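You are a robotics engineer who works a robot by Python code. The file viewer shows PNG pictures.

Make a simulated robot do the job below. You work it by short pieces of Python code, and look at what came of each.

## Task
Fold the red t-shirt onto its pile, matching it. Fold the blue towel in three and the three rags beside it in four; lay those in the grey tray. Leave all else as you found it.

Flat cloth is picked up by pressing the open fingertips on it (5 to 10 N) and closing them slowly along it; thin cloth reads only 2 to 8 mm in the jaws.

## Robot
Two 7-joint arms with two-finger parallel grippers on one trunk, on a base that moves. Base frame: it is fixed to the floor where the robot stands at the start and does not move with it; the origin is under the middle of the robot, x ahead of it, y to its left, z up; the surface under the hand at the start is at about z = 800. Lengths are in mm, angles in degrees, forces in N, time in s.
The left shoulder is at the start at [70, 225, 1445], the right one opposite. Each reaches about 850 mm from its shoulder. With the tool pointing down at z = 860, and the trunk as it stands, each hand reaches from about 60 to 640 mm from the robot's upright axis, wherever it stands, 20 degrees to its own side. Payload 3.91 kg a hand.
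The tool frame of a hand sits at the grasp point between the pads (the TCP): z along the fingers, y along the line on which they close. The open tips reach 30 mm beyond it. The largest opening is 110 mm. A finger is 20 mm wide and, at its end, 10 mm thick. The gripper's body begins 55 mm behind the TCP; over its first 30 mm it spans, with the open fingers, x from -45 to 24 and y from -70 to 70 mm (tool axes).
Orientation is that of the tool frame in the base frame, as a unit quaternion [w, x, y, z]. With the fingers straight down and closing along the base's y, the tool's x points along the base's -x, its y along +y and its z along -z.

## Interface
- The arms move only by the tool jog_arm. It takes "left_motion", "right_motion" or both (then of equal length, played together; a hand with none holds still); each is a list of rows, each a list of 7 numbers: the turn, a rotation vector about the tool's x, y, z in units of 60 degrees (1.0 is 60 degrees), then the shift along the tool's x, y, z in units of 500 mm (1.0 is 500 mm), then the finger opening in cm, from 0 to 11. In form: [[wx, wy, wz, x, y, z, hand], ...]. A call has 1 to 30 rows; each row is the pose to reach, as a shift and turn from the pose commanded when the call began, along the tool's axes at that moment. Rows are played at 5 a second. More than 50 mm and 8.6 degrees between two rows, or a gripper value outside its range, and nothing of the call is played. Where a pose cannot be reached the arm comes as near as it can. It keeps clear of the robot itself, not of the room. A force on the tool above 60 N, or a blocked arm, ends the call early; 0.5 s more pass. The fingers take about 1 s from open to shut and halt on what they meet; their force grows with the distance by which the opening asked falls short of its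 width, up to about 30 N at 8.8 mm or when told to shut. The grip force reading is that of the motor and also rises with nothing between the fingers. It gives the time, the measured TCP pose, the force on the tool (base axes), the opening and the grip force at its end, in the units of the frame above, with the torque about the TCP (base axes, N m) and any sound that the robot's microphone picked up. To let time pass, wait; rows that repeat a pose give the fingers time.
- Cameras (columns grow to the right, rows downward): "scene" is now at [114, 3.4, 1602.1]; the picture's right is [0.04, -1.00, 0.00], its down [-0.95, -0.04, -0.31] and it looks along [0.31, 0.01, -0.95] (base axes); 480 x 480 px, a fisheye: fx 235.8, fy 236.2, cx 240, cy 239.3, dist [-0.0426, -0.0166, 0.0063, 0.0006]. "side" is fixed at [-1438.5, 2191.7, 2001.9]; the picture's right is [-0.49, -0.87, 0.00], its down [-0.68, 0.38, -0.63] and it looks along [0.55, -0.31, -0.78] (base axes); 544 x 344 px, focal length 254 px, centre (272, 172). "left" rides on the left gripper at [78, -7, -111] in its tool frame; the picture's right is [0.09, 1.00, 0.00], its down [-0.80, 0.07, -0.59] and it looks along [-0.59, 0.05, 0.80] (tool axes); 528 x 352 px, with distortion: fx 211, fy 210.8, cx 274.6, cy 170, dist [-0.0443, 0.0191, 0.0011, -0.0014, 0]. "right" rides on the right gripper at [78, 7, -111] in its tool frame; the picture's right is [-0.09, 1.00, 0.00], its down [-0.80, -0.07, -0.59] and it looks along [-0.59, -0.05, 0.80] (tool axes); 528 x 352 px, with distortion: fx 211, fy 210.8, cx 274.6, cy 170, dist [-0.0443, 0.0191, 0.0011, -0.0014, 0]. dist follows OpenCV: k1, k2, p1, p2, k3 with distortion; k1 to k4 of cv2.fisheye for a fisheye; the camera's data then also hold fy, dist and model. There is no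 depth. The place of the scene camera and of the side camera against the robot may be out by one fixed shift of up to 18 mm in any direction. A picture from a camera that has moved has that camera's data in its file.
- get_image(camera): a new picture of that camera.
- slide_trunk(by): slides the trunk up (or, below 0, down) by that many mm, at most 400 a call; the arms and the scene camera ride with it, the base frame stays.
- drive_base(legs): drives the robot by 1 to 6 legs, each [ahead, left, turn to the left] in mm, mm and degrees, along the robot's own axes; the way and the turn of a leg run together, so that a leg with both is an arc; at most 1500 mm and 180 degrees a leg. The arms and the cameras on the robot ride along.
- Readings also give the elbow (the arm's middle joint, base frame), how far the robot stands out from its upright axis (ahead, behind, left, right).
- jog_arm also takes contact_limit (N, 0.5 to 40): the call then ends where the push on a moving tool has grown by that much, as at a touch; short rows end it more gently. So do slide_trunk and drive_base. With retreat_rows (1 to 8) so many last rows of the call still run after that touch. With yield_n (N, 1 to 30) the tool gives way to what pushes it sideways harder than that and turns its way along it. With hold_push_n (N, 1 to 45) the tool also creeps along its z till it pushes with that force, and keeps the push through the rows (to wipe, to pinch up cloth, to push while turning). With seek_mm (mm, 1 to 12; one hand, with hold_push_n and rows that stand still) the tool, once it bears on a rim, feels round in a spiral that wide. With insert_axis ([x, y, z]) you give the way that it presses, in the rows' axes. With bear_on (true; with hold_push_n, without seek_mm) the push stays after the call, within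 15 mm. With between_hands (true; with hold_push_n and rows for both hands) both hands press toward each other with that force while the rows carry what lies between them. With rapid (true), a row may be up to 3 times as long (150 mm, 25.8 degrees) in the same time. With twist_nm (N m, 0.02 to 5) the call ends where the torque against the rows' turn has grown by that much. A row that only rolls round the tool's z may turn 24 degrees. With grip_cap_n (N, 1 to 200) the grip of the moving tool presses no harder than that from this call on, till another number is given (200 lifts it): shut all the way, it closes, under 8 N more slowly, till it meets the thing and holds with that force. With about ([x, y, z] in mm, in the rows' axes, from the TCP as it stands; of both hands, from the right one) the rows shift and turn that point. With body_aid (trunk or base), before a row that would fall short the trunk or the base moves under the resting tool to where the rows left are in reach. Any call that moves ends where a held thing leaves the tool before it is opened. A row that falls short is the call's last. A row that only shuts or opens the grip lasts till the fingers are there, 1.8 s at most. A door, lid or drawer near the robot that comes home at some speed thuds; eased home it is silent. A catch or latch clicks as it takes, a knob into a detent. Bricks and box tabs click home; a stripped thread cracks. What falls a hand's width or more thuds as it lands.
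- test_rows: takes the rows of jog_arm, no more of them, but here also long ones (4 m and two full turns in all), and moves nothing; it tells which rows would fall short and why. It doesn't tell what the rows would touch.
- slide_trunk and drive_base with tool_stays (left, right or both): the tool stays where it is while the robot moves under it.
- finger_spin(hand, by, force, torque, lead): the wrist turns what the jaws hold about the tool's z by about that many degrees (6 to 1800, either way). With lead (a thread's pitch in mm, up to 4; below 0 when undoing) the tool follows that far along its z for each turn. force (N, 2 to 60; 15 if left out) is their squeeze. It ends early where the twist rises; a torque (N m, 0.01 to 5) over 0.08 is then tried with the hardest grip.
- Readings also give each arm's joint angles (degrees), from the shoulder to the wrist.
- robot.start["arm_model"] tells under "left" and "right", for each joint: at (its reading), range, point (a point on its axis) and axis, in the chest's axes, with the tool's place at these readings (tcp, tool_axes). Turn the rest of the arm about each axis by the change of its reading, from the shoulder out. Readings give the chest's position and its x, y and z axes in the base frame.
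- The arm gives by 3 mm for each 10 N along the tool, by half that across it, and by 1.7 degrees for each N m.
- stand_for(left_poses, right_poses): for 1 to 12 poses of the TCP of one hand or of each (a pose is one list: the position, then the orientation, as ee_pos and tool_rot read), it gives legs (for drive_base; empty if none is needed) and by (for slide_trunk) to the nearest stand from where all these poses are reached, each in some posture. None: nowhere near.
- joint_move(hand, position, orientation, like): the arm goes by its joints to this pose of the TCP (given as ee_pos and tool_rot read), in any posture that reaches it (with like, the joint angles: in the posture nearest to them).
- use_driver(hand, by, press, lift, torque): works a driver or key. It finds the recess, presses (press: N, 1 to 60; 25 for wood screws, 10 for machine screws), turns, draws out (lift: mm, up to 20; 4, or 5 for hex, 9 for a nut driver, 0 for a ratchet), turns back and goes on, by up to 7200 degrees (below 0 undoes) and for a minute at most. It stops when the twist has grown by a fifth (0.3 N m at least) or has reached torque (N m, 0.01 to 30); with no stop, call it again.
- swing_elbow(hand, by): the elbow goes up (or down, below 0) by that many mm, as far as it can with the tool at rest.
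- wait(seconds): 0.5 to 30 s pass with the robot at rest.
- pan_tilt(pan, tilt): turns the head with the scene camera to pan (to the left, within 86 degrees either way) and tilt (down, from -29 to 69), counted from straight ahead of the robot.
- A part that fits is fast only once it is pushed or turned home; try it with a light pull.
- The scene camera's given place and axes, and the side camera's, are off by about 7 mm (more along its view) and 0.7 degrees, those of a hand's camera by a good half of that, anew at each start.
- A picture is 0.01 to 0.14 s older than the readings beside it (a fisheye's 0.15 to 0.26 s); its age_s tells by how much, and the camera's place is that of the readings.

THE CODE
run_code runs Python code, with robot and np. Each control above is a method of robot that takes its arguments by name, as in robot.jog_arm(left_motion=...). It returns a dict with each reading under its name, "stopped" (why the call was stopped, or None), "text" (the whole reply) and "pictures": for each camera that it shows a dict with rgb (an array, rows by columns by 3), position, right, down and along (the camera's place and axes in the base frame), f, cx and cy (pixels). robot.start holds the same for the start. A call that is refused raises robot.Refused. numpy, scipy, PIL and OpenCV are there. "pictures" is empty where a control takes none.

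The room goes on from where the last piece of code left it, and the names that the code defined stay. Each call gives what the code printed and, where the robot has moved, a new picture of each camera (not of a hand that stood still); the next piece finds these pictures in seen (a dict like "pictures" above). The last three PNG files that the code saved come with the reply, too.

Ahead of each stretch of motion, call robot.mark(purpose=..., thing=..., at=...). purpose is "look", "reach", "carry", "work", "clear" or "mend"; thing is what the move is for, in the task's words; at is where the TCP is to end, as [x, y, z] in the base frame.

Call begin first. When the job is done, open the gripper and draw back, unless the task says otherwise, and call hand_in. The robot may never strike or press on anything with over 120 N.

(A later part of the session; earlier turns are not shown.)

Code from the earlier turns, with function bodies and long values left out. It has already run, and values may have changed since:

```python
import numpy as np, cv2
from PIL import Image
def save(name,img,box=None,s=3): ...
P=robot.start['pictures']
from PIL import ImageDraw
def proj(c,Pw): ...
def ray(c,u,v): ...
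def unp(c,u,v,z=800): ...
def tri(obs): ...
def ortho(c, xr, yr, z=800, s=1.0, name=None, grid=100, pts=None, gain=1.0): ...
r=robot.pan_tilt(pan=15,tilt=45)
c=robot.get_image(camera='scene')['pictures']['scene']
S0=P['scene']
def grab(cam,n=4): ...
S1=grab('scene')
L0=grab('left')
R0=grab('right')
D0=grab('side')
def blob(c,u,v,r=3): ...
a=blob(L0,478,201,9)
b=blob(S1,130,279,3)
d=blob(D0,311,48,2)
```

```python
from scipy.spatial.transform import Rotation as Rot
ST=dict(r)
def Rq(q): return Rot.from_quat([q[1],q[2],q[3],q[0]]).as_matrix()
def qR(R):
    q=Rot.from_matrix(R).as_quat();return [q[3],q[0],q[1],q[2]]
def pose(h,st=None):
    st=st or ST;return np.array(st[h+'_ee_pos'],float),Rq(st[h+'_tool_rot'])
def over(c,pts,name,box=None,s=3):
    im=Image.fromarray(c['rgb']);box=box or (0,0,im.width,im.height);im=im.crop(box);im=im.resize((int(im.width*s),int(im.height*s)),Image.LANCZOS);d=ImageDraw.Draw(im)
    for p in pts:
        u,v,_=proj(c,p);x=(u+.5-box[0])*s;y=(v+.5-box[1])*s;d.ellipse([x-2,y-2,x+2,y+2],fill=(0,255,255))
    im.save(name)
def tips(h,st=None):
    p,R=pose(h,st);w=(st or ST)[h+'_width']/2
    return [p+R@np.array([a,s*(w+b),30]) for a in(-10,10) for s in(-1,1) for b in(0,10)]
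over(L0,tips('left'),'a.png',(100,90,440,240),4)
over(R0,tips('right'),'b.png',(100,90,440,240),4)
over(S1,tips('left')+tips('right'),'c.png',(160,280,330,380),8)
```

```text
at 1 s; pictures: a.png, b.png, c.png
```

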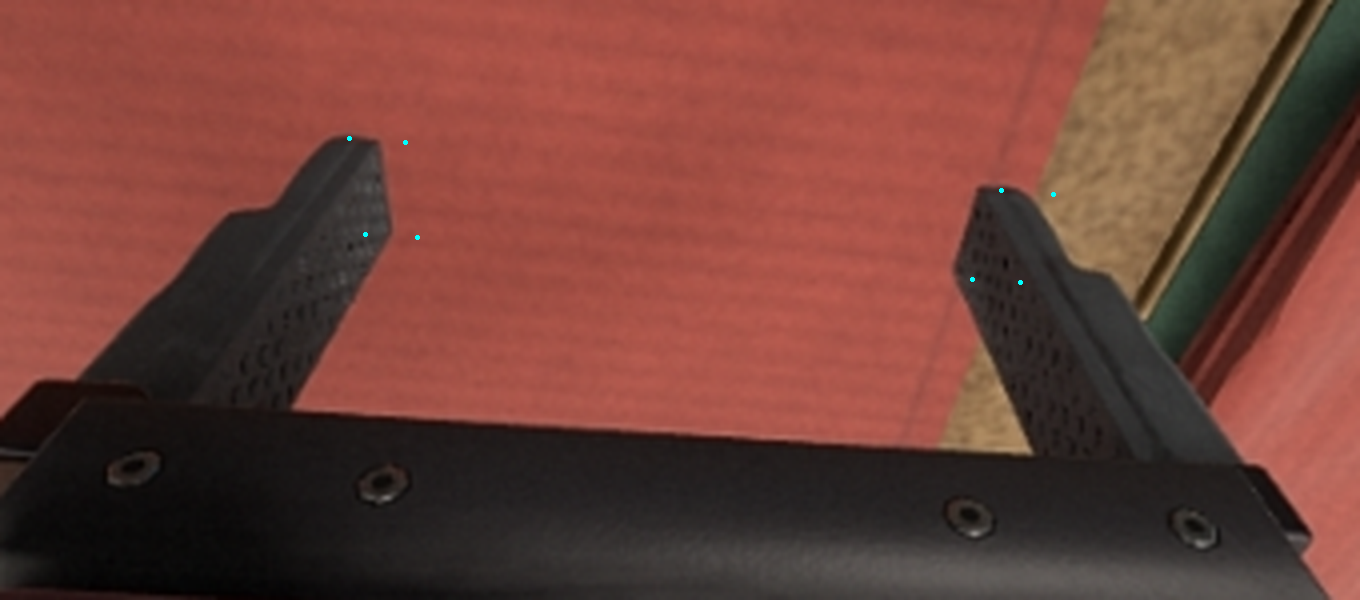

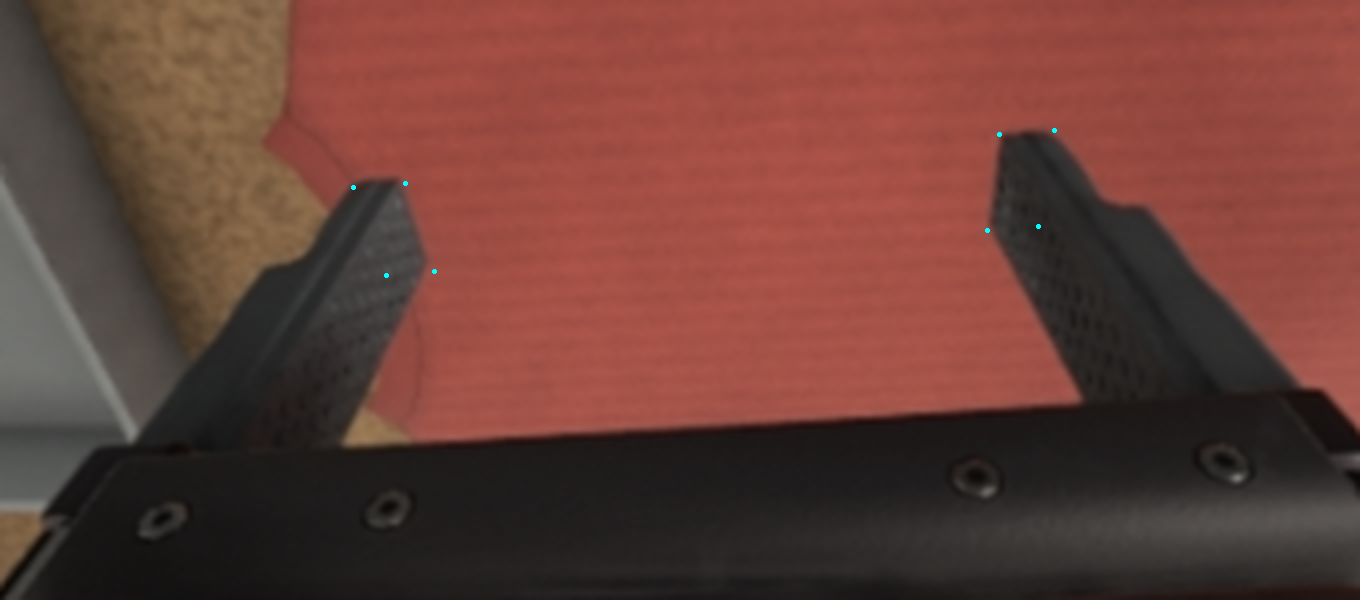

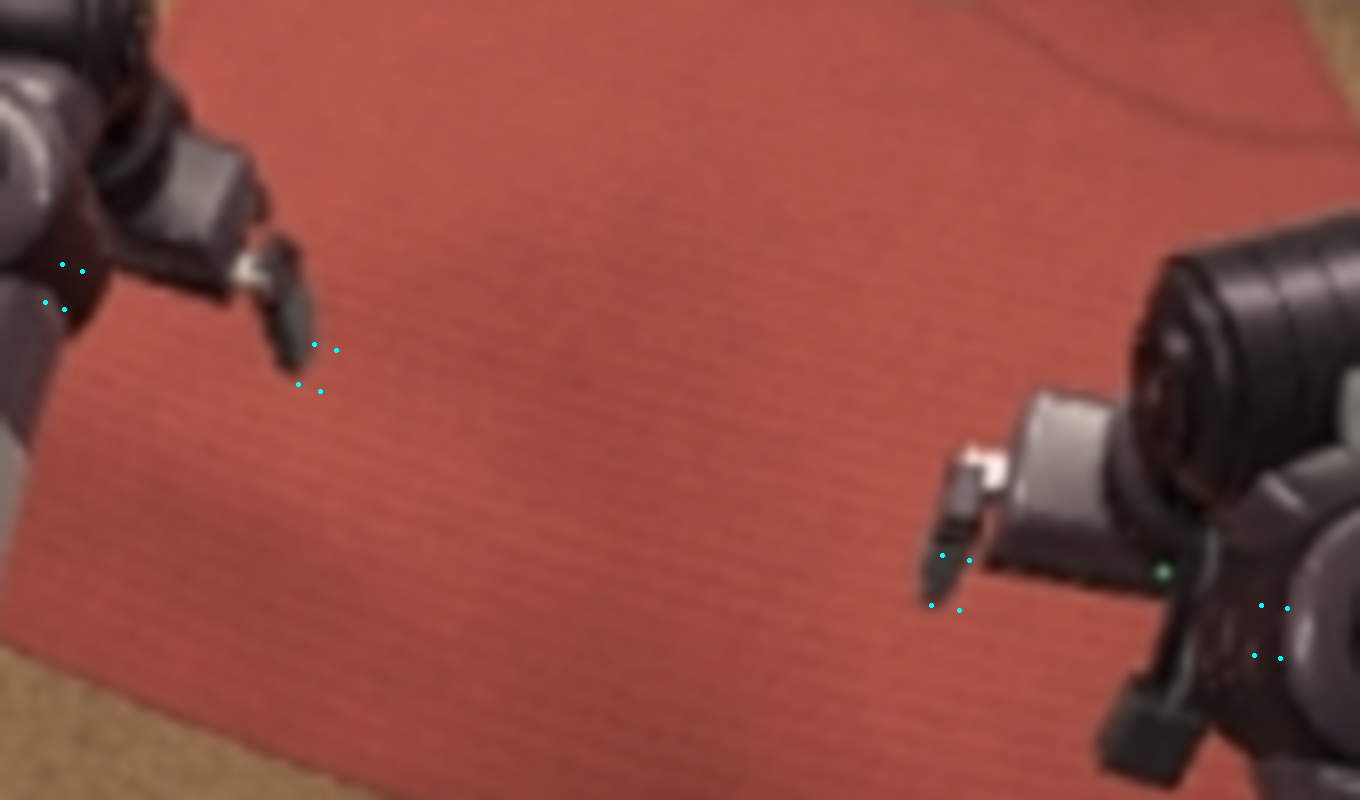

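```python
from scipy.spatial.transform import Slerp
RD=np.array([[-1.,0,0],[0,1,0],[0,0,-1]])
def ori(yaw=0,pitch=0,roll=0):
    # pitch>0: fingers point ahead (+x of the yawed frame); roll>0: fingers point to the left
    return Rot.from_euler('z',yaw,degrees=True).as_matrix()@Rot.from_euler('y',-pitch,degrees=True).as_matrix()@Rot.from_euler('x',roll,degrees=True).as_matrix()@RD
def K(tip,R,w):  # key pose given by the fingertip point
    return (np.array(tip,float)-R[:,2]*30,R,float(w))
CMD={h:(*pose(h),110.) for h in('left','right')}
def tipof(h):
    p,R=pose(h);return p+R[:,2]*30
def torows(h,ps,base=None):
    p0,R0,_=base or CMD[h]
    return [[*(Rot.from_matrix(R0.T@R).as_rotvec(degrees=True)/60),*(R0.T@(p-p0)/500),min(11,max(0,w/10))] for p,R,w in ps]
def lerp(a,b,t):
    dR=Rot.from_matrix(a[1].T@b[1]).as_rotvec()
    return (a[0]+(b[0]-a[0])*t,a[1]@Rot.from_rotvec(dR*t).as_matrix(),a[2]+(b[2]-a[2])*t)
def ang(a,b): return np.degrees(np.linalg.norm(Rot.from_matrix(a.T@b).as_rotvec()))
def show(r=None):
    r=r or ST
    if r.get('stopped'): print('STOPPED:',r['stopped'])
    for h in('left','right'):
        p,R=pose(h,r);print(h,'tip',(p+R[:,2]*30).round(1),'z',R[:,2].round(2),'w',r[h+'_width'],'gf',r[h+'_grasp_force'],'F',r[h+'_ft_force'],'el',r[h+'_elbow'],'q',np.round(r[h+'_joint angles']).astype(int).tolist())
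    print('t',r['t'],'base',r['robot x, y, heading'],'chest',r['chest position'])
def extra(r):
    for l in r['text'].split('\n'):
        if not any(l.startswith(k) for k in('t:','left_','right_','trunk travel','robot x','stands out','chest ','head pan')): print('>>',l)
def upd(r):
    ST.update({k:v for k,v in r.items() if k!='pictures'});extra(r)
def resync(hs=('left','right')):
    for h in hs: CMD[h]=(*pose(h),CMD[h][2])
def play(L=None,R=None,**kw):
    n=len(L if L is not None else R);i=0
    while i<n:
        m=min(30,n-i)
        a={}
        if L is not None:a['left_motion']=torows('left',L[i:i+m])
        if R is not None:a['right_motion']=torows('right',R[i:i+m])
        r=robot.jog_arm(**a,**kw);upd(r)
        for h,X in(('left',L),('right',R)):
            if X is None: continue
            CMD[h]=X[i+m-1]
            p,Rr=pose(h);e=np.linalg.norm(p-CMD[h][0])
            if r['stopped'] or 'hold_push_n' in kw or e>4 or ang(Rr,CMD[h][1])>2:
                if not r['stopped'] and 'hold_push_n' not in kw: print(h,'off by',(p-CMD[h][0]).round(1),round(ang(Rr,CMD[h][1]),1))
                CMD[h]=(p,Rr,CMD[h][2] if not r['stopped'] else (ST[h+'_width'] if CMD[h][2]>0 else 0))
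            elif e>1.2 and abs(ST[h+'_ft_force'][2])<3: CMD[h]=(p,Rr,CMD[h][2])
        if r['stopped']: print('STOPPED',r['stopped']);break
        i+=m
    return r
def path(keysL=None,keysR=None,step=35,astep=6,ease=True,start=None):
    # keys: equal long lists of key poses; returns row poses, corners kept, speed eased at both ends
    ks={h:[(start or CMD)[h]]+list(k) for h,k in(('left',keysL),('right',keysR)) if k is not None}
    n=len(next(iter(ks.values())))
    seg=np.array([max(max(np.linalg.norm(k[i+1][0]-k[i][0])/step,ang(k[i][1],k[i+1][1])/astep,abs(k[i+1][2]-k[i][2])/25,1e-3) for k in ks.values()) for i in range(n-1)])
    cum=np.r_[0,np.cumsum(seg)];N=int(np.ceil(cum[-1]))+(2 if ease and cum[-1]>1 else 0)
    v=np.ones(N)
    if ease and N>3: v[0]=.4;v[-1]=.3;v[-2]=.7;v[1]=min(v[1],.8)
    s=np.cumsum(v)/v.sum()*cum[-1]
    out={}
    for h,k in ks.items():
        o=[]
        for x in s:
            i=min(np.searchsorted(cum,x,side='right')-1,n-2);o.append(lerp(k[i],k[i+1],min(1,(x-cum[i])/seg[i])))
        out[h]=o
    return out.get('left'),out.get('right')
def go(keysL=None,keysR=None,step=35,astep=6,**kw):
    L,R=path(keysL,keysR,step,astep);return play(L,R,**kw)
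def test(keysL=None,keysR=None):
    a={}
    if keysL is not None:a['left_motion']=torows('left',keysL)
    if keysR is not None:a['right_motion']=torows('right',keysR)
    r=robot.test_rows(**a);print(r['text'])
def PQ(k): return [*map(float,k[0]),*map(float,qR(k[1]))]
kl=[K((287,410,801),ori(),40),K((380,410,890),ori(),0),K((478,405,810),ori(0,-20),0)]
kr=[K((150,-85,801),ori(),40),K((360,-90,990),ori(),0),K((570,-100,810),ori(0,-15),0)]
test(kl,kr)
print(robot.stand_for(left_poses=[PQ(k) for k in kl],right_poses=[PQ(k) for k in kr])['text'])
kl2=[K((762,400,801),ori(),40),K((570,405,810),ori(0,30),0)]
kr2=[K((790,-110,801),ori(),40),K((450,-100,810),ori(0,30),0)]
print(robot.stand_for(left_poses=[PQ(k) for k in kl2],right_poses=[PQ(k) for k in kr2])['text'])
```

```text
left hand would fall short: row 3 (row 3: the arm is stretched; short by 6.0 mm and 1.0 degrees; the last pose is in reach with the trunk moved by -100.0 mm; with body_aid the robot looks for a place from which the rows are in reach)
right hand would fall short: row 3 (row 3: the arm is stretched; short by 41.0 mm and 2.0 degrees; the last pose is in reach with the trunk moved by -200.0 mm; with body_aid the robot looks for a place from which the rows are in reach)
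legs: [[75.0, 150.0, 0.0]]
by: -100.0
legs: [[150.0, 150.0, 0.0]]
by: -200.0
at 1 s; pictures: scene, side
```

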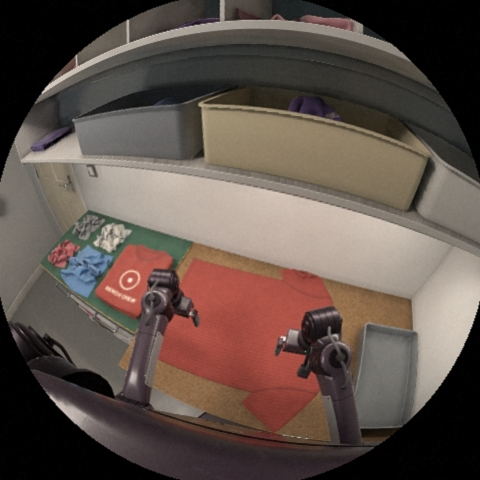

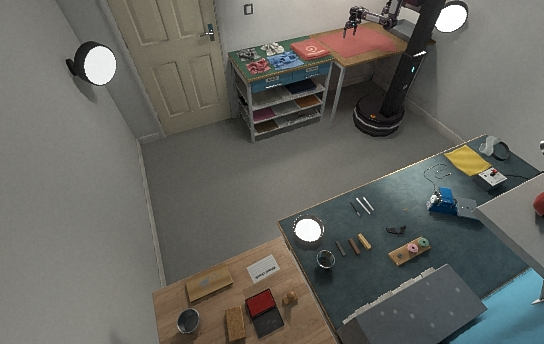

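```python
pts=[(260*np.cos(a),260*np.sin(a),z) for a in np.linspace(0,6.28,24) for z in(250,)]+[(x,0,z) for x in(0,-100,-200) for z in(300,800,1100,1300)]
over(D0,pts,'a.png',(320,0,480,150),7)
AM=robot.start['arm_model']
def fk(h,q):
    m=AM[h];T=np.eye(4);pts=[]
    for i in range(7):
        a=np.array(m['axis'][i]);a=a/np.linalg.norm(a);p=np.array(m['point'][i]);pts.append(T[:3,:3]@p+T[:3,3])
        R=Rot.from_rotvec(a*np.radians(q[i]-m['at'][i])).as_matrix();M=np.eye(4);M[:3,:3]=R;M[:3,3]=p-R@p;T=T@M
    return T[:3,:3]@np.array(m['tcp'])+T[:3,3],T[:3,:3]@np.array(m['tool_axes']).T,pts
from scipy.optimize import least_squares
def ik(h,k,chest,head=0,q0=None):
    m=AM[h];q0=np.array(q0 if q0 is not None else ST[h+'_joint angles'],float);lo,hi=np.array(m['range']).T
    Rc=Rot.from_euler('z',head,degrees=True).as_matrix();p=Rc.T@(k[0]-np.array(chest));R=Rc.T@k[1]
    def f(q):
        a,B,_=fk(h,q);return np.r_[a-p,Rot.from_matrix(B.T@R).as_rotvec(degrees=True)*4,(q-q0)*0.01]
    s=least_squares(f,np.clip(q0,lo+3,hi-3),bounds=(lo+2,hi-2),max_nfev=60)
    a,B,pts=fk(h,s.x);return s.x,np.linalg.norm(s.fun[:6]),Rc@pts[3]+chest
def chk(h,ks,chest,head=0):
    q=None
    for k in ks:
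        q,e,el=ik(h,k,np.array(chest,float),head,q);print(h,(k[0]+k[1][:,2]*30).round(),'err',round(e,1),'q',q.round().astype(int).tolist(),'el',el.round())
for ch in[(40,150,1295),(60,150,1270)]:
    print(ch);chk('left',kl,ch);chk('right',kr,ch)
for ch in[(150,150,1245),(130,150,1220)]:
    print(ch);chk('left',kl2,ch);chk('right',kr2,ch)
```

```text
(40, 150, 1295)
left [287. 410. 801.] err 0.0 q [-39, -7, 8, 128, 2, -88, -12] el [ -66.  342. 1051.]
left [380. 410. 890.] err 0.0 q [-17, -1, 6, 127, 2, -111, -8] el [  38.  369. 1003.]
left [478. 405. 810.] err 6.6 q [12, 2, 3, 82, 0, -113, -3] el [ 191.  385. 1007.]
right [150. -85. 801.] err 9.9 q [-64, -21, -4, 137, 41, -69, -56] el [-136.   33. 1154.]
right [360. -90. 990.] err 45.3 q [-21, -1, 3, 142, 0, -113, -3] el [  18.  -71. 1008.]
right [ 570. -100.  810.] err 0.0 q [28, 2, 2, 62, 0, -105, -3] el [ 267.  -85. 1041.]
(60, 150, 1270)
left [287. 410. 801.] err 0.0 q [-44, -8, 8, 134, 2, -90, -13] el [ -65.  334. 1042.]
left [380. 410. 890.] err 3.3 q [-20, -3, 8, 134, 0, -113, -8] el [ 43. 362. 982.]
left [478. 405. 810.] err 25.9 q [7, 2, 3, 91, 0, -113, -4] el [182. 384. 975.]
right [150. -85. 801.] err 16.6 q [-64, -21, -9, 142, 64, -69, -76] el [-115.   35. 1130.]
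right [360. -90. 990.] err 69.1 q [-21, -1, 3, 142, 0, -113, -4] el [ 38. -71. 983.]
right [ 570. -100.  810.] err 0.0 q [24, 2, 2, 72, 0, -111, -3] el [ 267.  -85. 1005.]
(150, 150, 1245)
left [762. 400. 801.] err 0.0 q [34, 1, 1, 61, 4, -95, -6] el [ 402.  382. 1009.]
left [570. 405. 810.] err 0.0 q [-25, -12, 11, 124, -6, -69, -11] el [113. 314. 970.]
right [ 790. -110.  801.] err 0.0 q [42, 3, 3, 49, -8, -91, 4] el [ 431.  -92. 1035.]
right [ 450. -100.  810.] err 0.0 q [-53, -10, 12, 139, -18, -55, 4] el [  -7.  -29. 1050.]
(130, 150, 1220)
left [762. 400. 801.] err 0.0 q [39, 2, 1, 57, 4, -96, -6] el [ 402.  383. 1002.]
left [570. 405. 810.] err 0.0 q [-20, -11, 10, 125, -3, -74, -12] el [115. 322. 936.]
right [ 790. -110.  801.] err 0.0 q [47, 3, 3, 44, -8, -91, 3] el [ 431.  -93. 1032.]
right [ 450. -100.  810.] err 0.0 q [-47, -13, 14, 141, -23, -62, 4] el [  -5.  -12. 1006.]
at 1 s; pictures: a.png
```

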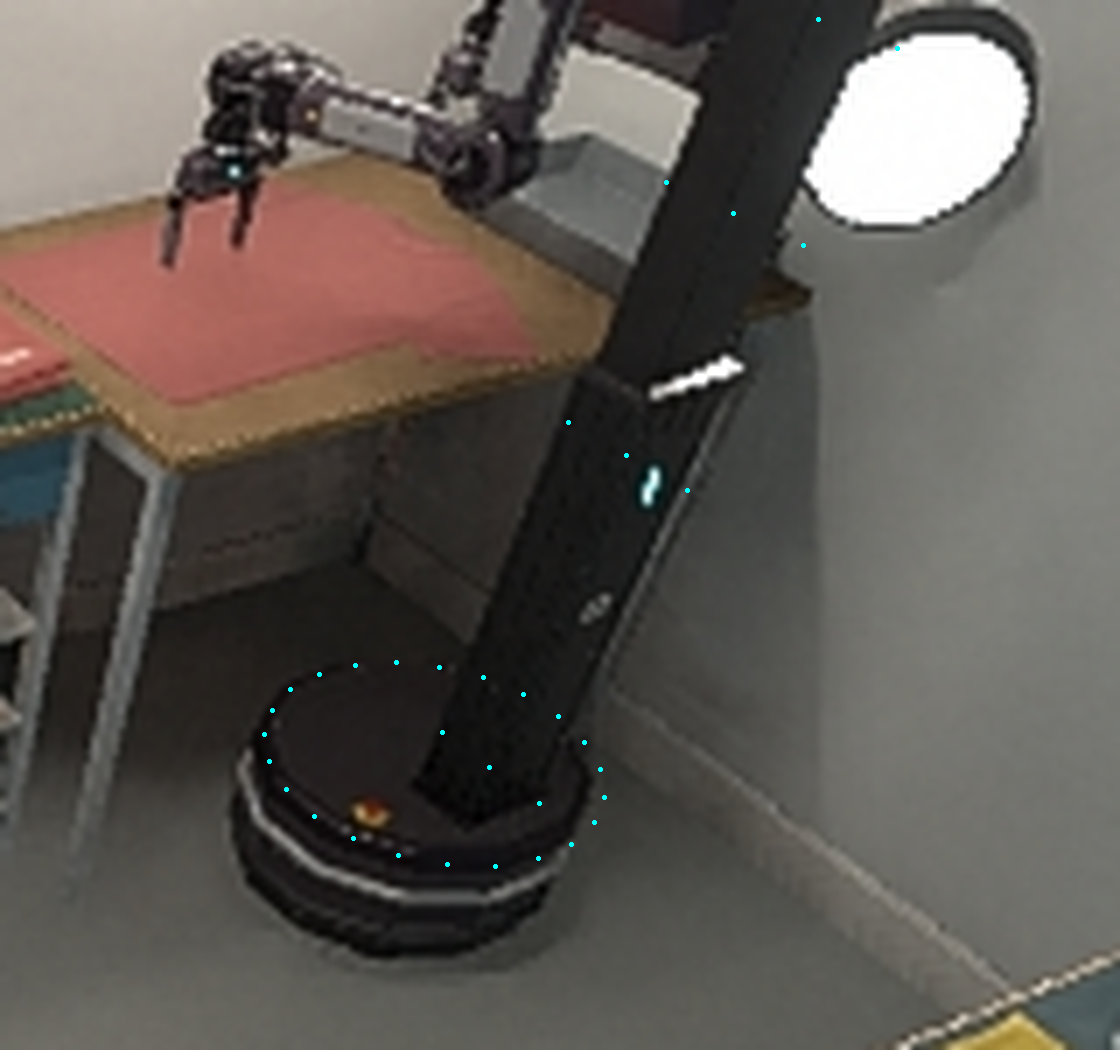

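```python
SA=np.array([0.04,0.9992,0]);SB=np.array([0.9992,-0.04,0]);SO=np.array([507.,0,0])
def SH(u,v,z=800): return SO+SA*u+SB*v+np.array([0,0,z])
def arc(p0,p1,h,R0,R1,n=12,w=0):
    p0=np.array(p0,float);p1=np.array(p1,float);o=[]
    for t in np.linspace(0,1,n+1)[1:]:
        s=(1-np.cos(np.pi*t))/2;p=p0+(p1-p0)*s;p[2]+=h*np.sin(np.pi*t)
        R=lerp((p0,R0,0),(p0,R1,0),t)[1];o.append(K(p,R,w))
    return o
aL=[K(SH(385,-238),ori(-2),0)]+arc(SH(385,-238),SH(385,-50,808),75,ori(-2),ori(-2,-15),6)
aR=[K(SH(-100,-352),ori(-2),0)]+arc(SH(-100,-352),SH(-100,64,808),165,ori(-2),ori(-2,-10),6)
def worst(h,ks,ch,head=0):
    q=None;E=[];Z=[]
    for k in ks:
        q,e,el=ik(h,k,np.array(ch,float),head,q);E.append(round(e));Z.append(el[2])
    return E,round(min(Z))
for ch in[(0,100,1345),(0,100,1310),(30,100,1345),(30,100,1370),(50,100,1370),(30,50,1345),(30,150,1345)]:
    print(ch,worst('left',aL,ch),worst('right',aR,ch))
```

```text
(0, 100, 1345) ([0, 0, 0, 0, 0, 0, 0], 1045) ([0, 0, 0, 27, 19, 0, 0], 1048)
(0, 100, 1310) ([0, 0, 0, 5, 7, 0, 0], 1010) ([0, 1, 14, 46, 39, 0, 0], 1014)
(30, 100, 1345) ([0, 0, 0, 0, 0, 0, 0], 1045) ([0, 0, 0, 24, 22, 0, 0], 1047)
(30, 100, 1370) ([0, 0, 0, 0, 0, 0, 0], 1070) ([0, 0, 0, 10, 7, 0, 0], 1072)
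(50, 100, 1370) ([0, 0, 0, 0, 0, 0, 0], 1070) ([0, 0, 0, 7, 9, 0, 0], 1070)
(30, 50, 1345) ([0, 0, 0, 0, 0, 0, 0], 1046) ([0, 0, 0, 24, 21, 0, 0], 1048)
(30, 150, 1345) ([0, 0, 0, 0, 0, 0, 0], 1045) ([0, 0, 6, 24, 22, 0, 0], 1047)
at 1 s; pictures: none, as the robot has not moved
```

```python
def drive(a,l,t=0,**kw):
    r=robot.drive_base(legs=[[a,l,t]],**kw);upd(r);resync()
    if r['stopped']:print('STOPPED',r['stopped'])
    return r
def trunk(by,**kw):
    r=robot.slide_trunk(by=by,**kw);upd(r);resync()
    if r['stopped']:print('STOPPED',r['stopped'])
    return r
def tcp(k): return [round(float(x),1) for x in k[0]]
kL=K(SH(385,-238,870),ori(-2,0),45);kR=K(SH(-100,-352,870),ori(-2,0),45)
robot.mark(purpose="reach",thing="red t-shirt: near hem corner and sleeve",at=tcp(kL))
drive(40,100);trunk(-72)
test([kL],[kR])
go([kL],[kR]);show()
```

```text
every row is in reach
>> left joints allow a turn about the tool's z of: [10.0, -250.0]
>> right joints allow a turn about the tool's z of: [190.0, -300.0]
left tip [283.8 393.1 870.8] z [ 0.01 -0.   -1.  ] w 44.0 gf 0.0 F [1.1, 0.1, 1.4] el [-51.0, 286.0, 1122.0] q [-36, -8, 8, 126, 32, -88, -45]
right tip [150.7 -86.4 869.7] z [ 0.    0.01 -1.  ] w 44.3 gf 0.0 F [1.7, -0.2, -1.2] el [-106.0, -288.0, 1243.0] q [-63, 34, -19, 136, 9, -68, 33]
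t 8.7 base [41.0, 97.2, -0.1] chest [40.6, 99.2, 1372.8]
at 9 s; pictures: scene, right, left, side
```

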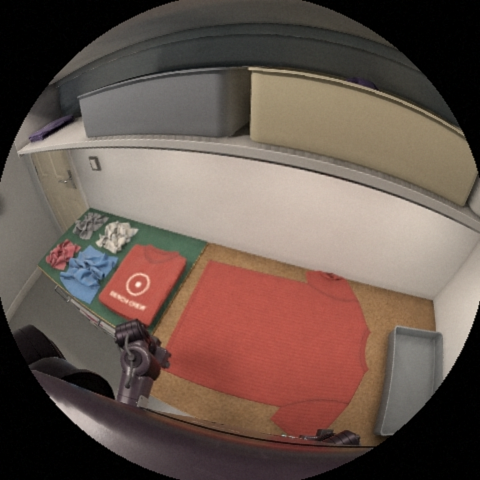

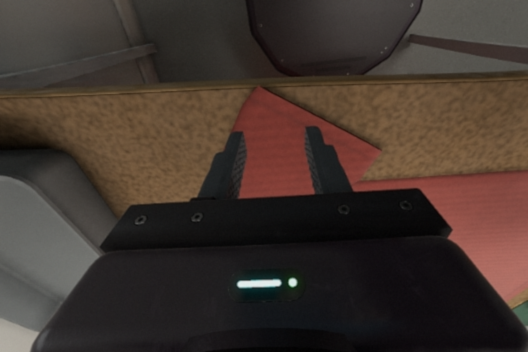

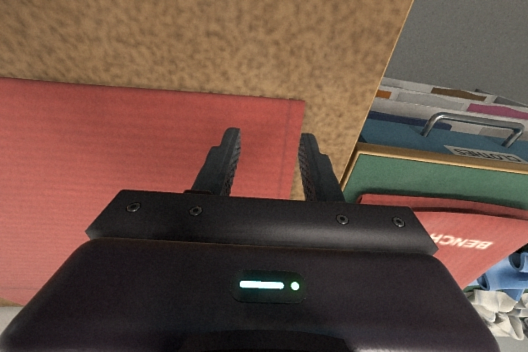

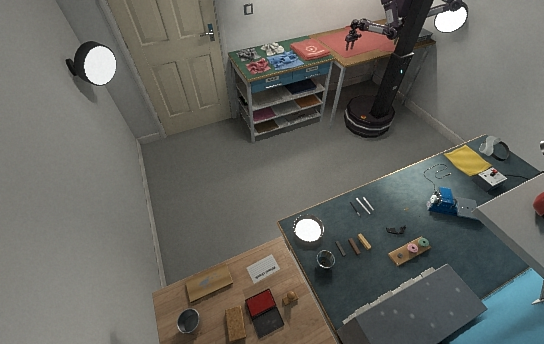

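```python
_grab=grab
def fixcam(cam,c):
    c=dict(c)
    if cam=='left':
        rr=np.asarray(c['right']);dd=np.asarray(c['down']);aa=np.asarray(c['along'])
        Rm=Rot.from_rotvec(dd*np.radians(0.3)).as_matrix()
        c['position']=np.asarray(c['position'])+3.5*rr;c['right']=Rm@rr;c['along']=Rm@aa
    return c
def grab(cam,n=4): return fixcam(cam,_grab(cam,n))
S2=grab('scene');L1=grab('left');R1=grab('right')
ortho(S2,(80,920),(-400,900),z=801,s=1.1,name='a.png',grid=50)
ortho(L1,(170,450),(200,560),z=801,s=2.2,name='b.png',grid=50,pts=tips('left'))
ortho(R1,(80,330),(-250,110),z=801,s=2.2,name='c.png',grid=50,pts=tips('right'))
```

```text
at 9 s; pictures: a.png, b.png, c.png
```

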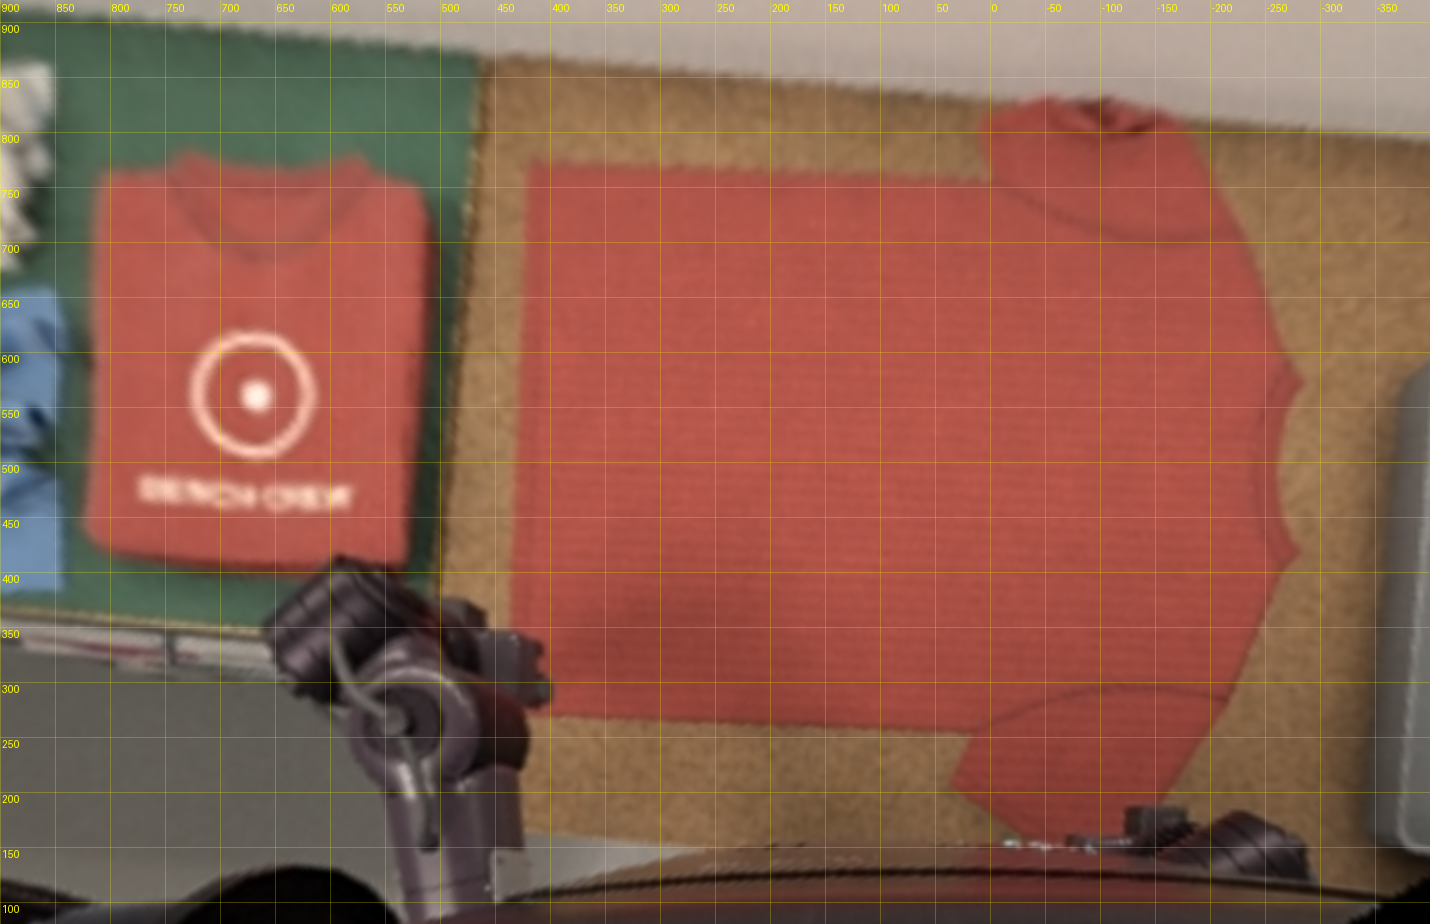

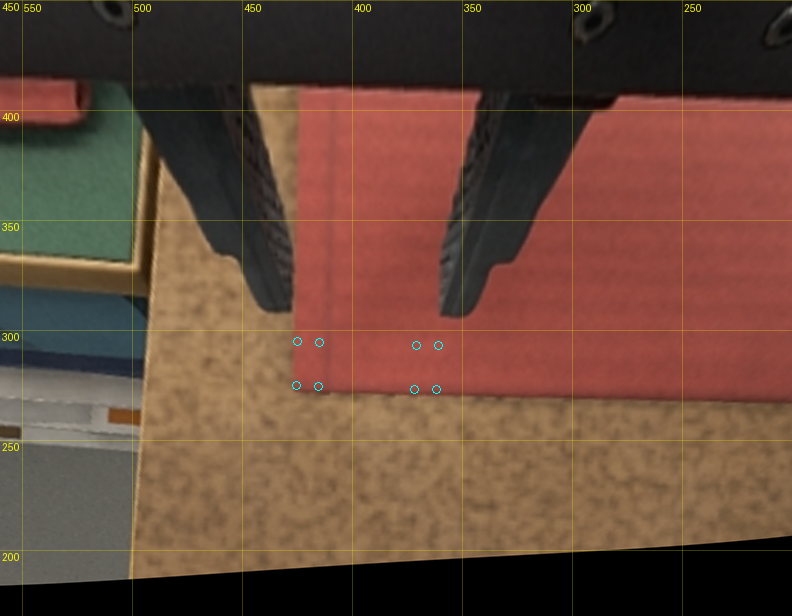

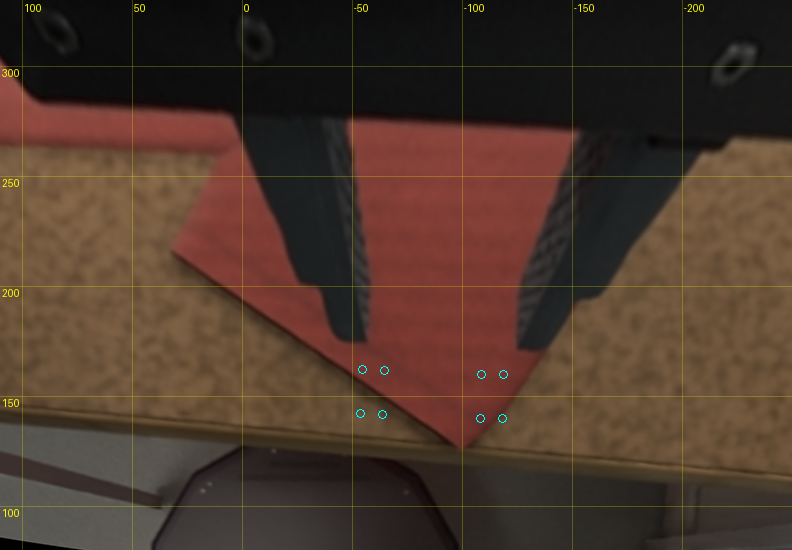

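```python
kL=K((285,391,822),ori(-2,0),45);kR=K((158,-93,822),ori(-2,0),45)
robot.mark(purpose="reach",thing="red t-shirt: near hem corner and sleeve",at=[285,391,830])
go([kL],[kR])
r=play([CMD['left']]*10,[CMD['right']]*10,hold_push_n=7);show()
```

```text
>> left hand out of reach, approached as far as the arm can: row 3 (row 3: the arm would meet the robot's body; short by 16.0 mm and 0.0 degrees)
>> left joints allow a turn about the tool's z of: [0.0, -260.0]
>> right joints allow a turn about the tool's z of: [90.0, -320.0]
left off by [-0.7  1.5 21.9] 0.1
right off by [-2.3  0.6  6.2] 0.3
>> left joints allow a turn about the tool's z of: [10.0, -30.0]
>> right joints allow a turn about the tool's z of: [90.0, -320.0]
>> the left upper arm leant on something, up to 63 N
>> hardest press of base, trunk or arm so far: 62 N
>> stops so far: 1
>> stopped in row 5 (left hand): the arm was blocked (upper arm on the robot's body); the commanded pose is now the measured one
STOPPED stopped in row 5 (left hand): the arm was blocked (upper arm on the robot's body); the commanded pose is now the measured one
STOPPED: stopped in row 5 (left hand): the arm was blocked (upper arm on the robot's body); the commanded pose is now the measured one
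left tip [284.  394.5 840.5] z [-0.    0.01 -1.  ] w 44.0 gf 0.1 F [0.8, 0.5, 0.8] el [-15.0, 275.0, 1104.0] q [-29, -10, 6, 117, 65, -83, -77]
right tip [156.6 -92.9 822. ] z [ 0.  0. -1.] w 44.3 gf 0.0 F [1.1, 0.6, -0.4] el [-111.0, -259.0, 1220.0] q [-59, 28, -16, 127, 2, -63, 32]
t 11.8 base [41.0, 97.2, -0.1] chest [40.9, 99.4, 1372.7]
at 12 s; hardest press of base, trunk or arm so far: 62 N; pictures: scene, right, left, side
```

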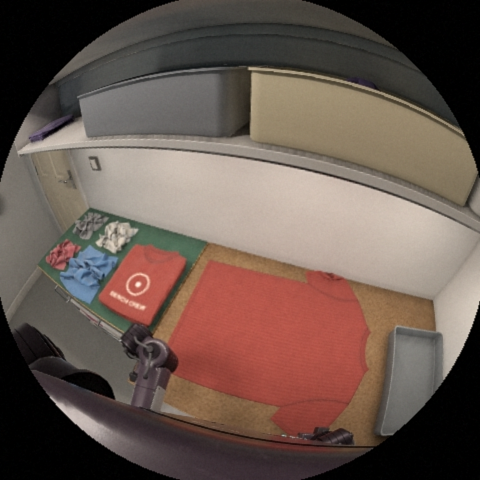

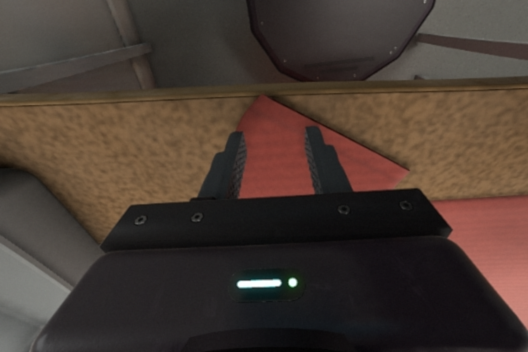

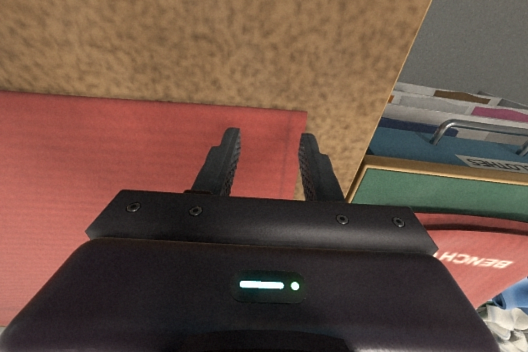

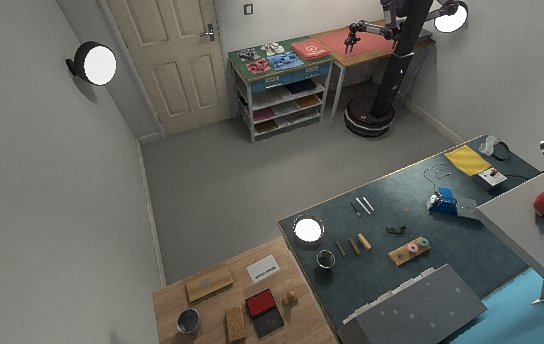

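```python
def ik2(h,k,q2,chest=None,q0=None):
    m=AM[h];q0=np.array(q0 if q0 is not None else ST[h+'_joint angles'],float);lo,hi=np.array(m['range']).T
    chest=np.array(chest if chest is not None else ST['chest position']);Rc=np.array(ST['chest axes']).T
    p=Rc.T@(k[0]-chest);R=Rc.T@k[1]
    def f(q):
        a,B,_=fk(h,q);return np.r_[a-p,Rot.from_matrix(B.T@R).as_rotvec(degrees=True)*4,(q[1]-q2)*.5]
    s=least_squares(f,np.clip(q0,lo+3,hi-3),bounds=(lo+2,hi-2),max_nfev=100)
    return s.x,np.linalg.norm(s.fun[:6]),Rc@fk(h,s.x)[2][3]+chest
for q2 in(-10,-5,0,5,10,15,20,25,30):
    q,e,el=ik2('left',CMD['left'],q2,q0=[-30,q2,0,117,0,-85,0]);print(q.round(),round(e,1),el.round())
```

```text
[-32. -10.   8. 118.  48. -84. -61.] 0.0 [ -31.  274. 1111.]
[-25.  -8.   5. 114.  79. -84. -89.] 1.1 [  -0.  283. 1096.]
[-25.  -6.   3. 114.  82. -85. -90.] 2.3 [1.000e+00 2.920e+02 1.094e+03]
[-25.  -5.   2. 114.  82. -86. -88.] 3.4 [-1.000e+00  2.990e+02  1.094e+03]
[-25.  -3.   1. 114.  82. -87. -87.] 4.4 [  -2.  306. 1094.]
[-26.  -2.   0. 114.  82. -88. -85.] 5.4 [  -3.  312. 1094.]
[-26.  -1.  -0. 114.  82. -88. -84.] 6.3 [  -4.  318. 1094.]
[-26.   0.  -1. 114.  82. -89. -83.] 7.2 [  -5.  324. 1094.]
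[-26.   1.  -2. 114.  82. -90. -82.] 8.1 [  -5.  329. 1094.]
at 12 s; hardest press of base, trunk or arm so far: 62 N; pictures: none, as the robot has not moved
```

```python
def ik5(h,k,q5,chest=None,q0=None,head=None):
    m=AM[h];lo,hi=np.array(m['range']).T
    q0=np.array(q0 if q0 is not None else [-10,0,0,110,q5,-90,0],float)
    chest=np.array(chest if chest is not None else ST['chest position'],float)
    Rc=Rot.from_euler('z',ST['robot x, y, heading'][2] if head is None else head,degrees=True).as_matrix()
    p=Rc.T@(k[0]-chest);R=Rc.T@k[1]
    def f(q):
        a,B,_=fk(h,q);return np.r_[a-p,Rot.from_matrix(B.T@R).as_rotvec(degrees=True)*4,(q[4]-q5)*.3]
    s=least_squares(f,np.clip(q0,lo+3,hi-3),bounds=(lo+2,hi-2),max_nfev=100)
    return s.x,np.linalg.norm(s.fun[:6]),Rc@fk(h,s.x)[2][3]+chest
for q5 in range(-80,81,20):
    q,e,el=ik5('left',CMD['left'],q5);print(q.round().astype(int),round(e,1),el.round().astype(int))
print()
for q5 in range(-80,81,20):
    q,e,el=ik5('left',K((285,391,800),ori(-2),45),q5,chest=(41,170,1373));print(q.round().astype(int),round(e,1),el.round().astype(int))
print()
for q5 in range(-80,81,20):
    q,e,el=ik5('right',K((158,-93,800),ori(-2),45),q5,chest=(41,170,1373),q0=[-55,10,0,125,q5,-65,0]);print(q.round().astype(int),round(e,1),el.round().astype(int))
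```

```text
[-25  -8  32 114 -80 -83  46] 0.0 [  -5  294 1096]
[-29 -11  30 117 -60 -84  26] 0.0 [ -21  278 1105]
[-32 -12  27 119 -40 -84   9] 0.0 [ -34  270 1114]
[-35 -13  22 120 -20 -83  -7] 0.0 [ -44  266 1120]
[-35 -12  17 120   0 -83 -23] 0.0 [ -47  267 1122]
[-35 -11  13 120  20 -83 -39] 0.0 [ -45  269 1120]
[-33 -10   9 119  40 -84 -55] 0.0 [ -36  273 1114]
[-29 -10   6 117  60 -84 -72] 0.0 [ -20  276 1105]
[-25 -10   6 114  80 -83 -92] 0.0 [   3  274 1096]

[-21  36 -17 110 -63 -62  89] 1.5 [  37  566 1137]
[-26  29  -9 110 -60 -66  78] 0.0 [   9  537 1128]
[-34  11   1 112 -40 -74  42] 0.0 [ -41  454 1119]
[-37   5   1 114 -20 -76  20] 0.0 [ -56  421 1123]
[-38   1  -1 114   0 -76  -1] 0.0 [ -60  397 1124]
[-37  -4  -3 114  20 -76 -22] 0.0 [ -56  373 1123]
[-35 -10  -3 112  40 -74 -44] 0.0 [ -43  340 1119]
[-30 -21   2 111  57 -70 -69] 0.5 [ -15  288 1120]
[-29 -21   2 110  60 -70 -72] 2.7 [ -10  288 1118]

[-59  32   0 121 -31 -55  56] 4.7 [-100 -215 1224]
[-59  33  -1 121 -29 -55  56] 3.0 [ -97 -220 1227]
[-59  35  -2 121 -27 -54  56] 1.2 [ -95 -225 1229]
[-61   3   9 122 -20 -60  18] 0.0 [-144  -76 1209]
[-57 -21  16 122  -6 -62 -19] 0.8 [-119   47 1203]
[-57 -21  15 122  -2 -63 -22] 3.0 [-119   47 1204]
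[-57 -21  14 122   1 -63 -24] 5.2 [-118   48 1203]
[-57 -21  13 122   4 -63 -27] 7.5 [-118   48 1203]
[-57 -21  12 122   8 -63 -29] 9.9 [-117   48 1202]
at 12 s; hardest press of base, trunk or arm so far: 62 N; pictures: none, as the robot has not moved
```

```python
class Short(Exception): pass
def testrows(L,R):
    a={}
    if L is not None:a['left_motion']=torows('left',L)
    if R is not None:a['right_motion']=torows('right',R)
    return robot.test_rows(**a)['text']
def play(L=None,R=None,check=True,**kw):
    n=len(L if L is not None else R);i=0
    while i<n:
        m=min(30,n-i)
        l=L[i:i+m] if L is not None else None;rr=R[i:i+m] if R is not None else None
        if check:
            t=testrows(l,rr)
            if 'every row is in reach' not in t: print(t);raise Short('not played')
        a={}
        if l is not None:a['left_motion']=torows('left',l)
        if rr is not None:a['right_motion']=torows('right',rr)
        r=robot.jog_arm(**a,**kw);upd(r);bad=False
        for h,X in(('left',l),('right',rr)):
            if X is None: continue
            CMD[h]=X[-1]
            p,Rr=pose(h);e=np.linalg.norm(p-CMD[h][0])
            if r['stopped'] or 'hold_push_n' in kw:
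                CMD[h]=(p,Rr,CMD[h][2])
            elif e>8 or ang(Rr,CMD[h][1])>3:
                print(h,'off by',(p-CMD[h][0]).round(1),round(ang(Rr,CMD[h][1]),1));CMD[h]=(p,Rr,CMD[h][2]);bad=True
        if 'out of reach' in r['text'] or 'leant' in r['text'] or bad: show();raise Short('fell short')
        if r['stopped']:
            print('STOPPED',r['stopped'])
            if 'contact_limit' not in kw: show();raise Short('stopped')
            break
        i+=m
    return r
def extra(r):
    for l in r['text'].split('\n'):
        if not any(l.startswith(k) for k in('t:','left_','right_','trunk travel','robot x','stands out','chest ','head pan','left joints allow','right joints allow','hardest press','stops so far')): print('>>',l)
robot.mark(purpose="mend",thing="left arm clear of the body",at=[285,391,870])
drive(-5,40,tool_stays='both');show()
test([K((285,391,798),ori(-2,0),45)],[K((158,-93,798),ori(-2,0),45)])
```

```text
left tip [283.6 392.8 840.8] z [-0.01  0.01 -1.  ] w 44.0 gf 0.1 F [1.0, 0.8, -0.3] el [-27.0, 335.0, 1105.0] q [-30, -5, -5, 117, 70, -82, -70]
right tip [156.  -93.8 821. ] z [ 0.    0.01 -1.  ] w 44.3 gf 0.0 F [-0.3, 0.7, -0.7] el [-138.0, -183.0, 1227.0] q [-63, 19, -1, 127, -16, -61, 34]
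t 13.5 base [37.7, 142.8, -0.0] chest [36.3, 137.3, 1372.6]
every row is in reach
at 13 s; hardest press of base, trunk or arm so far: 62 N; pictures: scene, side
```

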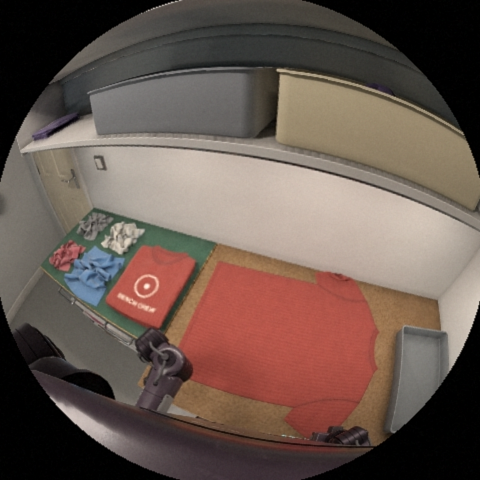

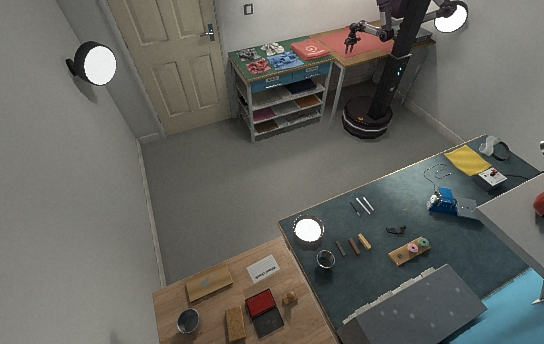

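```python
for q5 in range(-60,81,20):
    q,e,el=ik5('left',CMD['left'],q5);print(q.round().astype(int),round(e,1),el.round().astype(int))
print()
for q5 in range(-60,81,20):
    q,e,el=ik5('left',K((285,391,800),ori(-2),45),q5);print(q.round().astype(int),round(e,1),el.round().astype(int))
```

```text
[-32  -4  19 118 -60 -83  39] 0.0 [ -38  346 1108]
[-35  -5  16 120 -40 -83  22] 0.0 [ -53  340 1117]
[-37  -5  12 121 -20 -83   5] 0.0 [ -63  338 1123]
[-38  -5   7 121   0 -83 -10] 0.0 [ -66  339 1125]
[-38  -4   2 121  20 -83 -26] 0.0 [ -63  341 1123]
[-35  -4  -2 120  40 -83 -43] 0.0 [ -53  342 1117]
[-32  -4  -4 118  60 -83 -60] 0.0 [ -37  341 1108]
[-27  -5  -5 115  80 -83 -80] 0.0 [ -15  333 1098]

[-30  19   4 109 -60 -69  63] 0.0 [ -22  461 1118]
[-34   5  10 112 -40 -75  31] 0.0 [ -48  389 1115]
[-36  -1  10 113 -20 -77   9] 0.0 [ -57  358 1118]
[-36  -5   7 114   0 -77 -11] 0.0 [ -57  336 1120]
[-35  -9   5 113  20 -77 -31] 0.0 [ -50  315 1118]
[-32 -15   5 112  40 -75 -53] 0.0 [ -32  288 1115]
[-27 -21   9 110  55 -72 -73] 0.8 [  -6  257 1113]
[-26 -21   8 109  59 -72 -77] 3.3 [   0  257 1111]
at 13 s; hardest press of base, trunk or arm so far: 62 N; pictures: none, as the robot has not moved
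```

```python
k=K((285,391,840),ori(-2),45)
q,e,el=ik5('left',k,-30);q0=np.array(ST['left_joint angles'])
for t in np.linspace(0,1,6):
    a,B,pts=fk('left',q0+(q-q0)*t);print((a+B[:,2]*30+ST['chest position']).round(),(pts[3]+ST['chest position']).round())
def jmove(h,k,like):
    r=robot.joint_move(hand=h,position=[float(x) for x in k[0]],orientation=[float(x) for x in qR(k[1])],like=[float(x) for x in like]);upd(r);resync([h]);return r
jmove('left',k,q);show()
```

```text
[281. 392. 842.] [ -30.  333. 1105.]
[299. 401. 841.] [ -35.  333. 1107.]
[309. 404. 841.] [ -41.  334. 1110.]
[311. 401. 841.] [ -47.  335. 1114.]
[303. 396. 840.] [ -52.  335. 1117.]
[285. 391. 840.] [ -58.  336. 1120.]
left tip [285.3 390.6 840.2] z [ 0.  0. -1.] w 44.0 gf 0.1 F [1.1, -0.5, -0.8] el [-59.0, 339.0, 1123.0] q [-37, -5, 0, 121, 28, -82, -33]
right tip [156.  -92.9 821.3] z [ 0.    0.01 -1.  ] w 44.3 gf 0.1 F [1.2, 1.5, -0.5] el [-138.0, -183.0, 1227.0] q [-63, 19, -1, 127, -16, -61, 34]
t 16.2 base [37.7, 142.9, -0.0] chest [36.0, 138.6, 1372.6]
at 16 s; hardest press of base, trunk or arm so far: 62 N; pictures: scene, side
```

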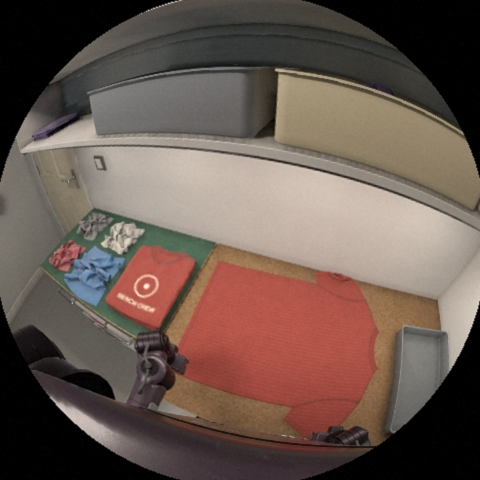

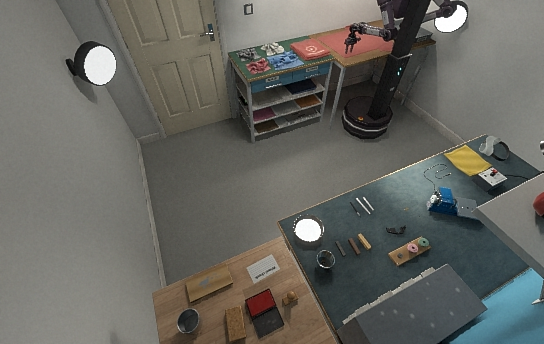

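```python
robot.mark(purpose="reach",thing="red t-shirt: near hem corner and sleeve",at=[285,391,830])
go([K((285,391,816),ori(-2),45)],[K((158,-93,816),ori(-2),45)]);show()
go([K((285,391,797),ori(-2),45)],[K((158,-93,797),ori(-2),45)],step=3,contact_limit=6);show()
```

```text
left tip [284.6 390.6 815.6] z [ 0. -0. -1.] w 44.0 gf 0.1 F [0.9, 0.6, 0.7] el [-55.0, 324.0, 1123.0] q [-37, -8, 4, 116, 21, -78, -30]
right tip [157.5 -92.2 816.4] z [ 0.    0.01 -1.  ] w 44.3 gf 0.1 F [-0.4, 0.7, 0.4] el [-135.0, -184.0, 1223.0] q [-62, 19, -2, 126, -15, -61, 33]
t 17.3 base [37.7, 142.9, -0.0] chest [35.9, 138.5, 1373.2]
>> stopped in row 8 (right hand): the force on the tool changed by as much as was asked; the commanded pose now lies on the row's line, as far along as the tool got
STOPPED stopped in row 8 (right hand): the force on the tool changed by as much as was asked; the commanded pose now lies on the row's line, as far along as the tool got
STOPPED: stopped in row 8 (right hand): the force on the tool changed by as much as was asked; the commanded pose now lies on the row's line, as far along as the tool got
left tip [284.8 391.1 802.6] z [ 0.  0. -1.] w 44.0 gf 0.0 F [0.0, 0.3, 1.9] el [-53.0, 323.0, 1121.0] q [-36, -8, 5, 114, 16, -77, -27]
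right tip [157.7 -92.3 802.7] z [ 0.    0.01 -1.  ] w 44.3 gf 0.3 F [0.4, 0.5, 3.0] el [-131.0, -185.0, 1216.0] q [-60, 20, -3, 123, -14, -60, 33]
t 19.5 base [37.7, 142.9, -0.0] chest [35.6, 138.6, 1372.7]
at 19 s; hardest press of base, trunk or arm so far: 62 N; pictures: scene, right, left, side
```

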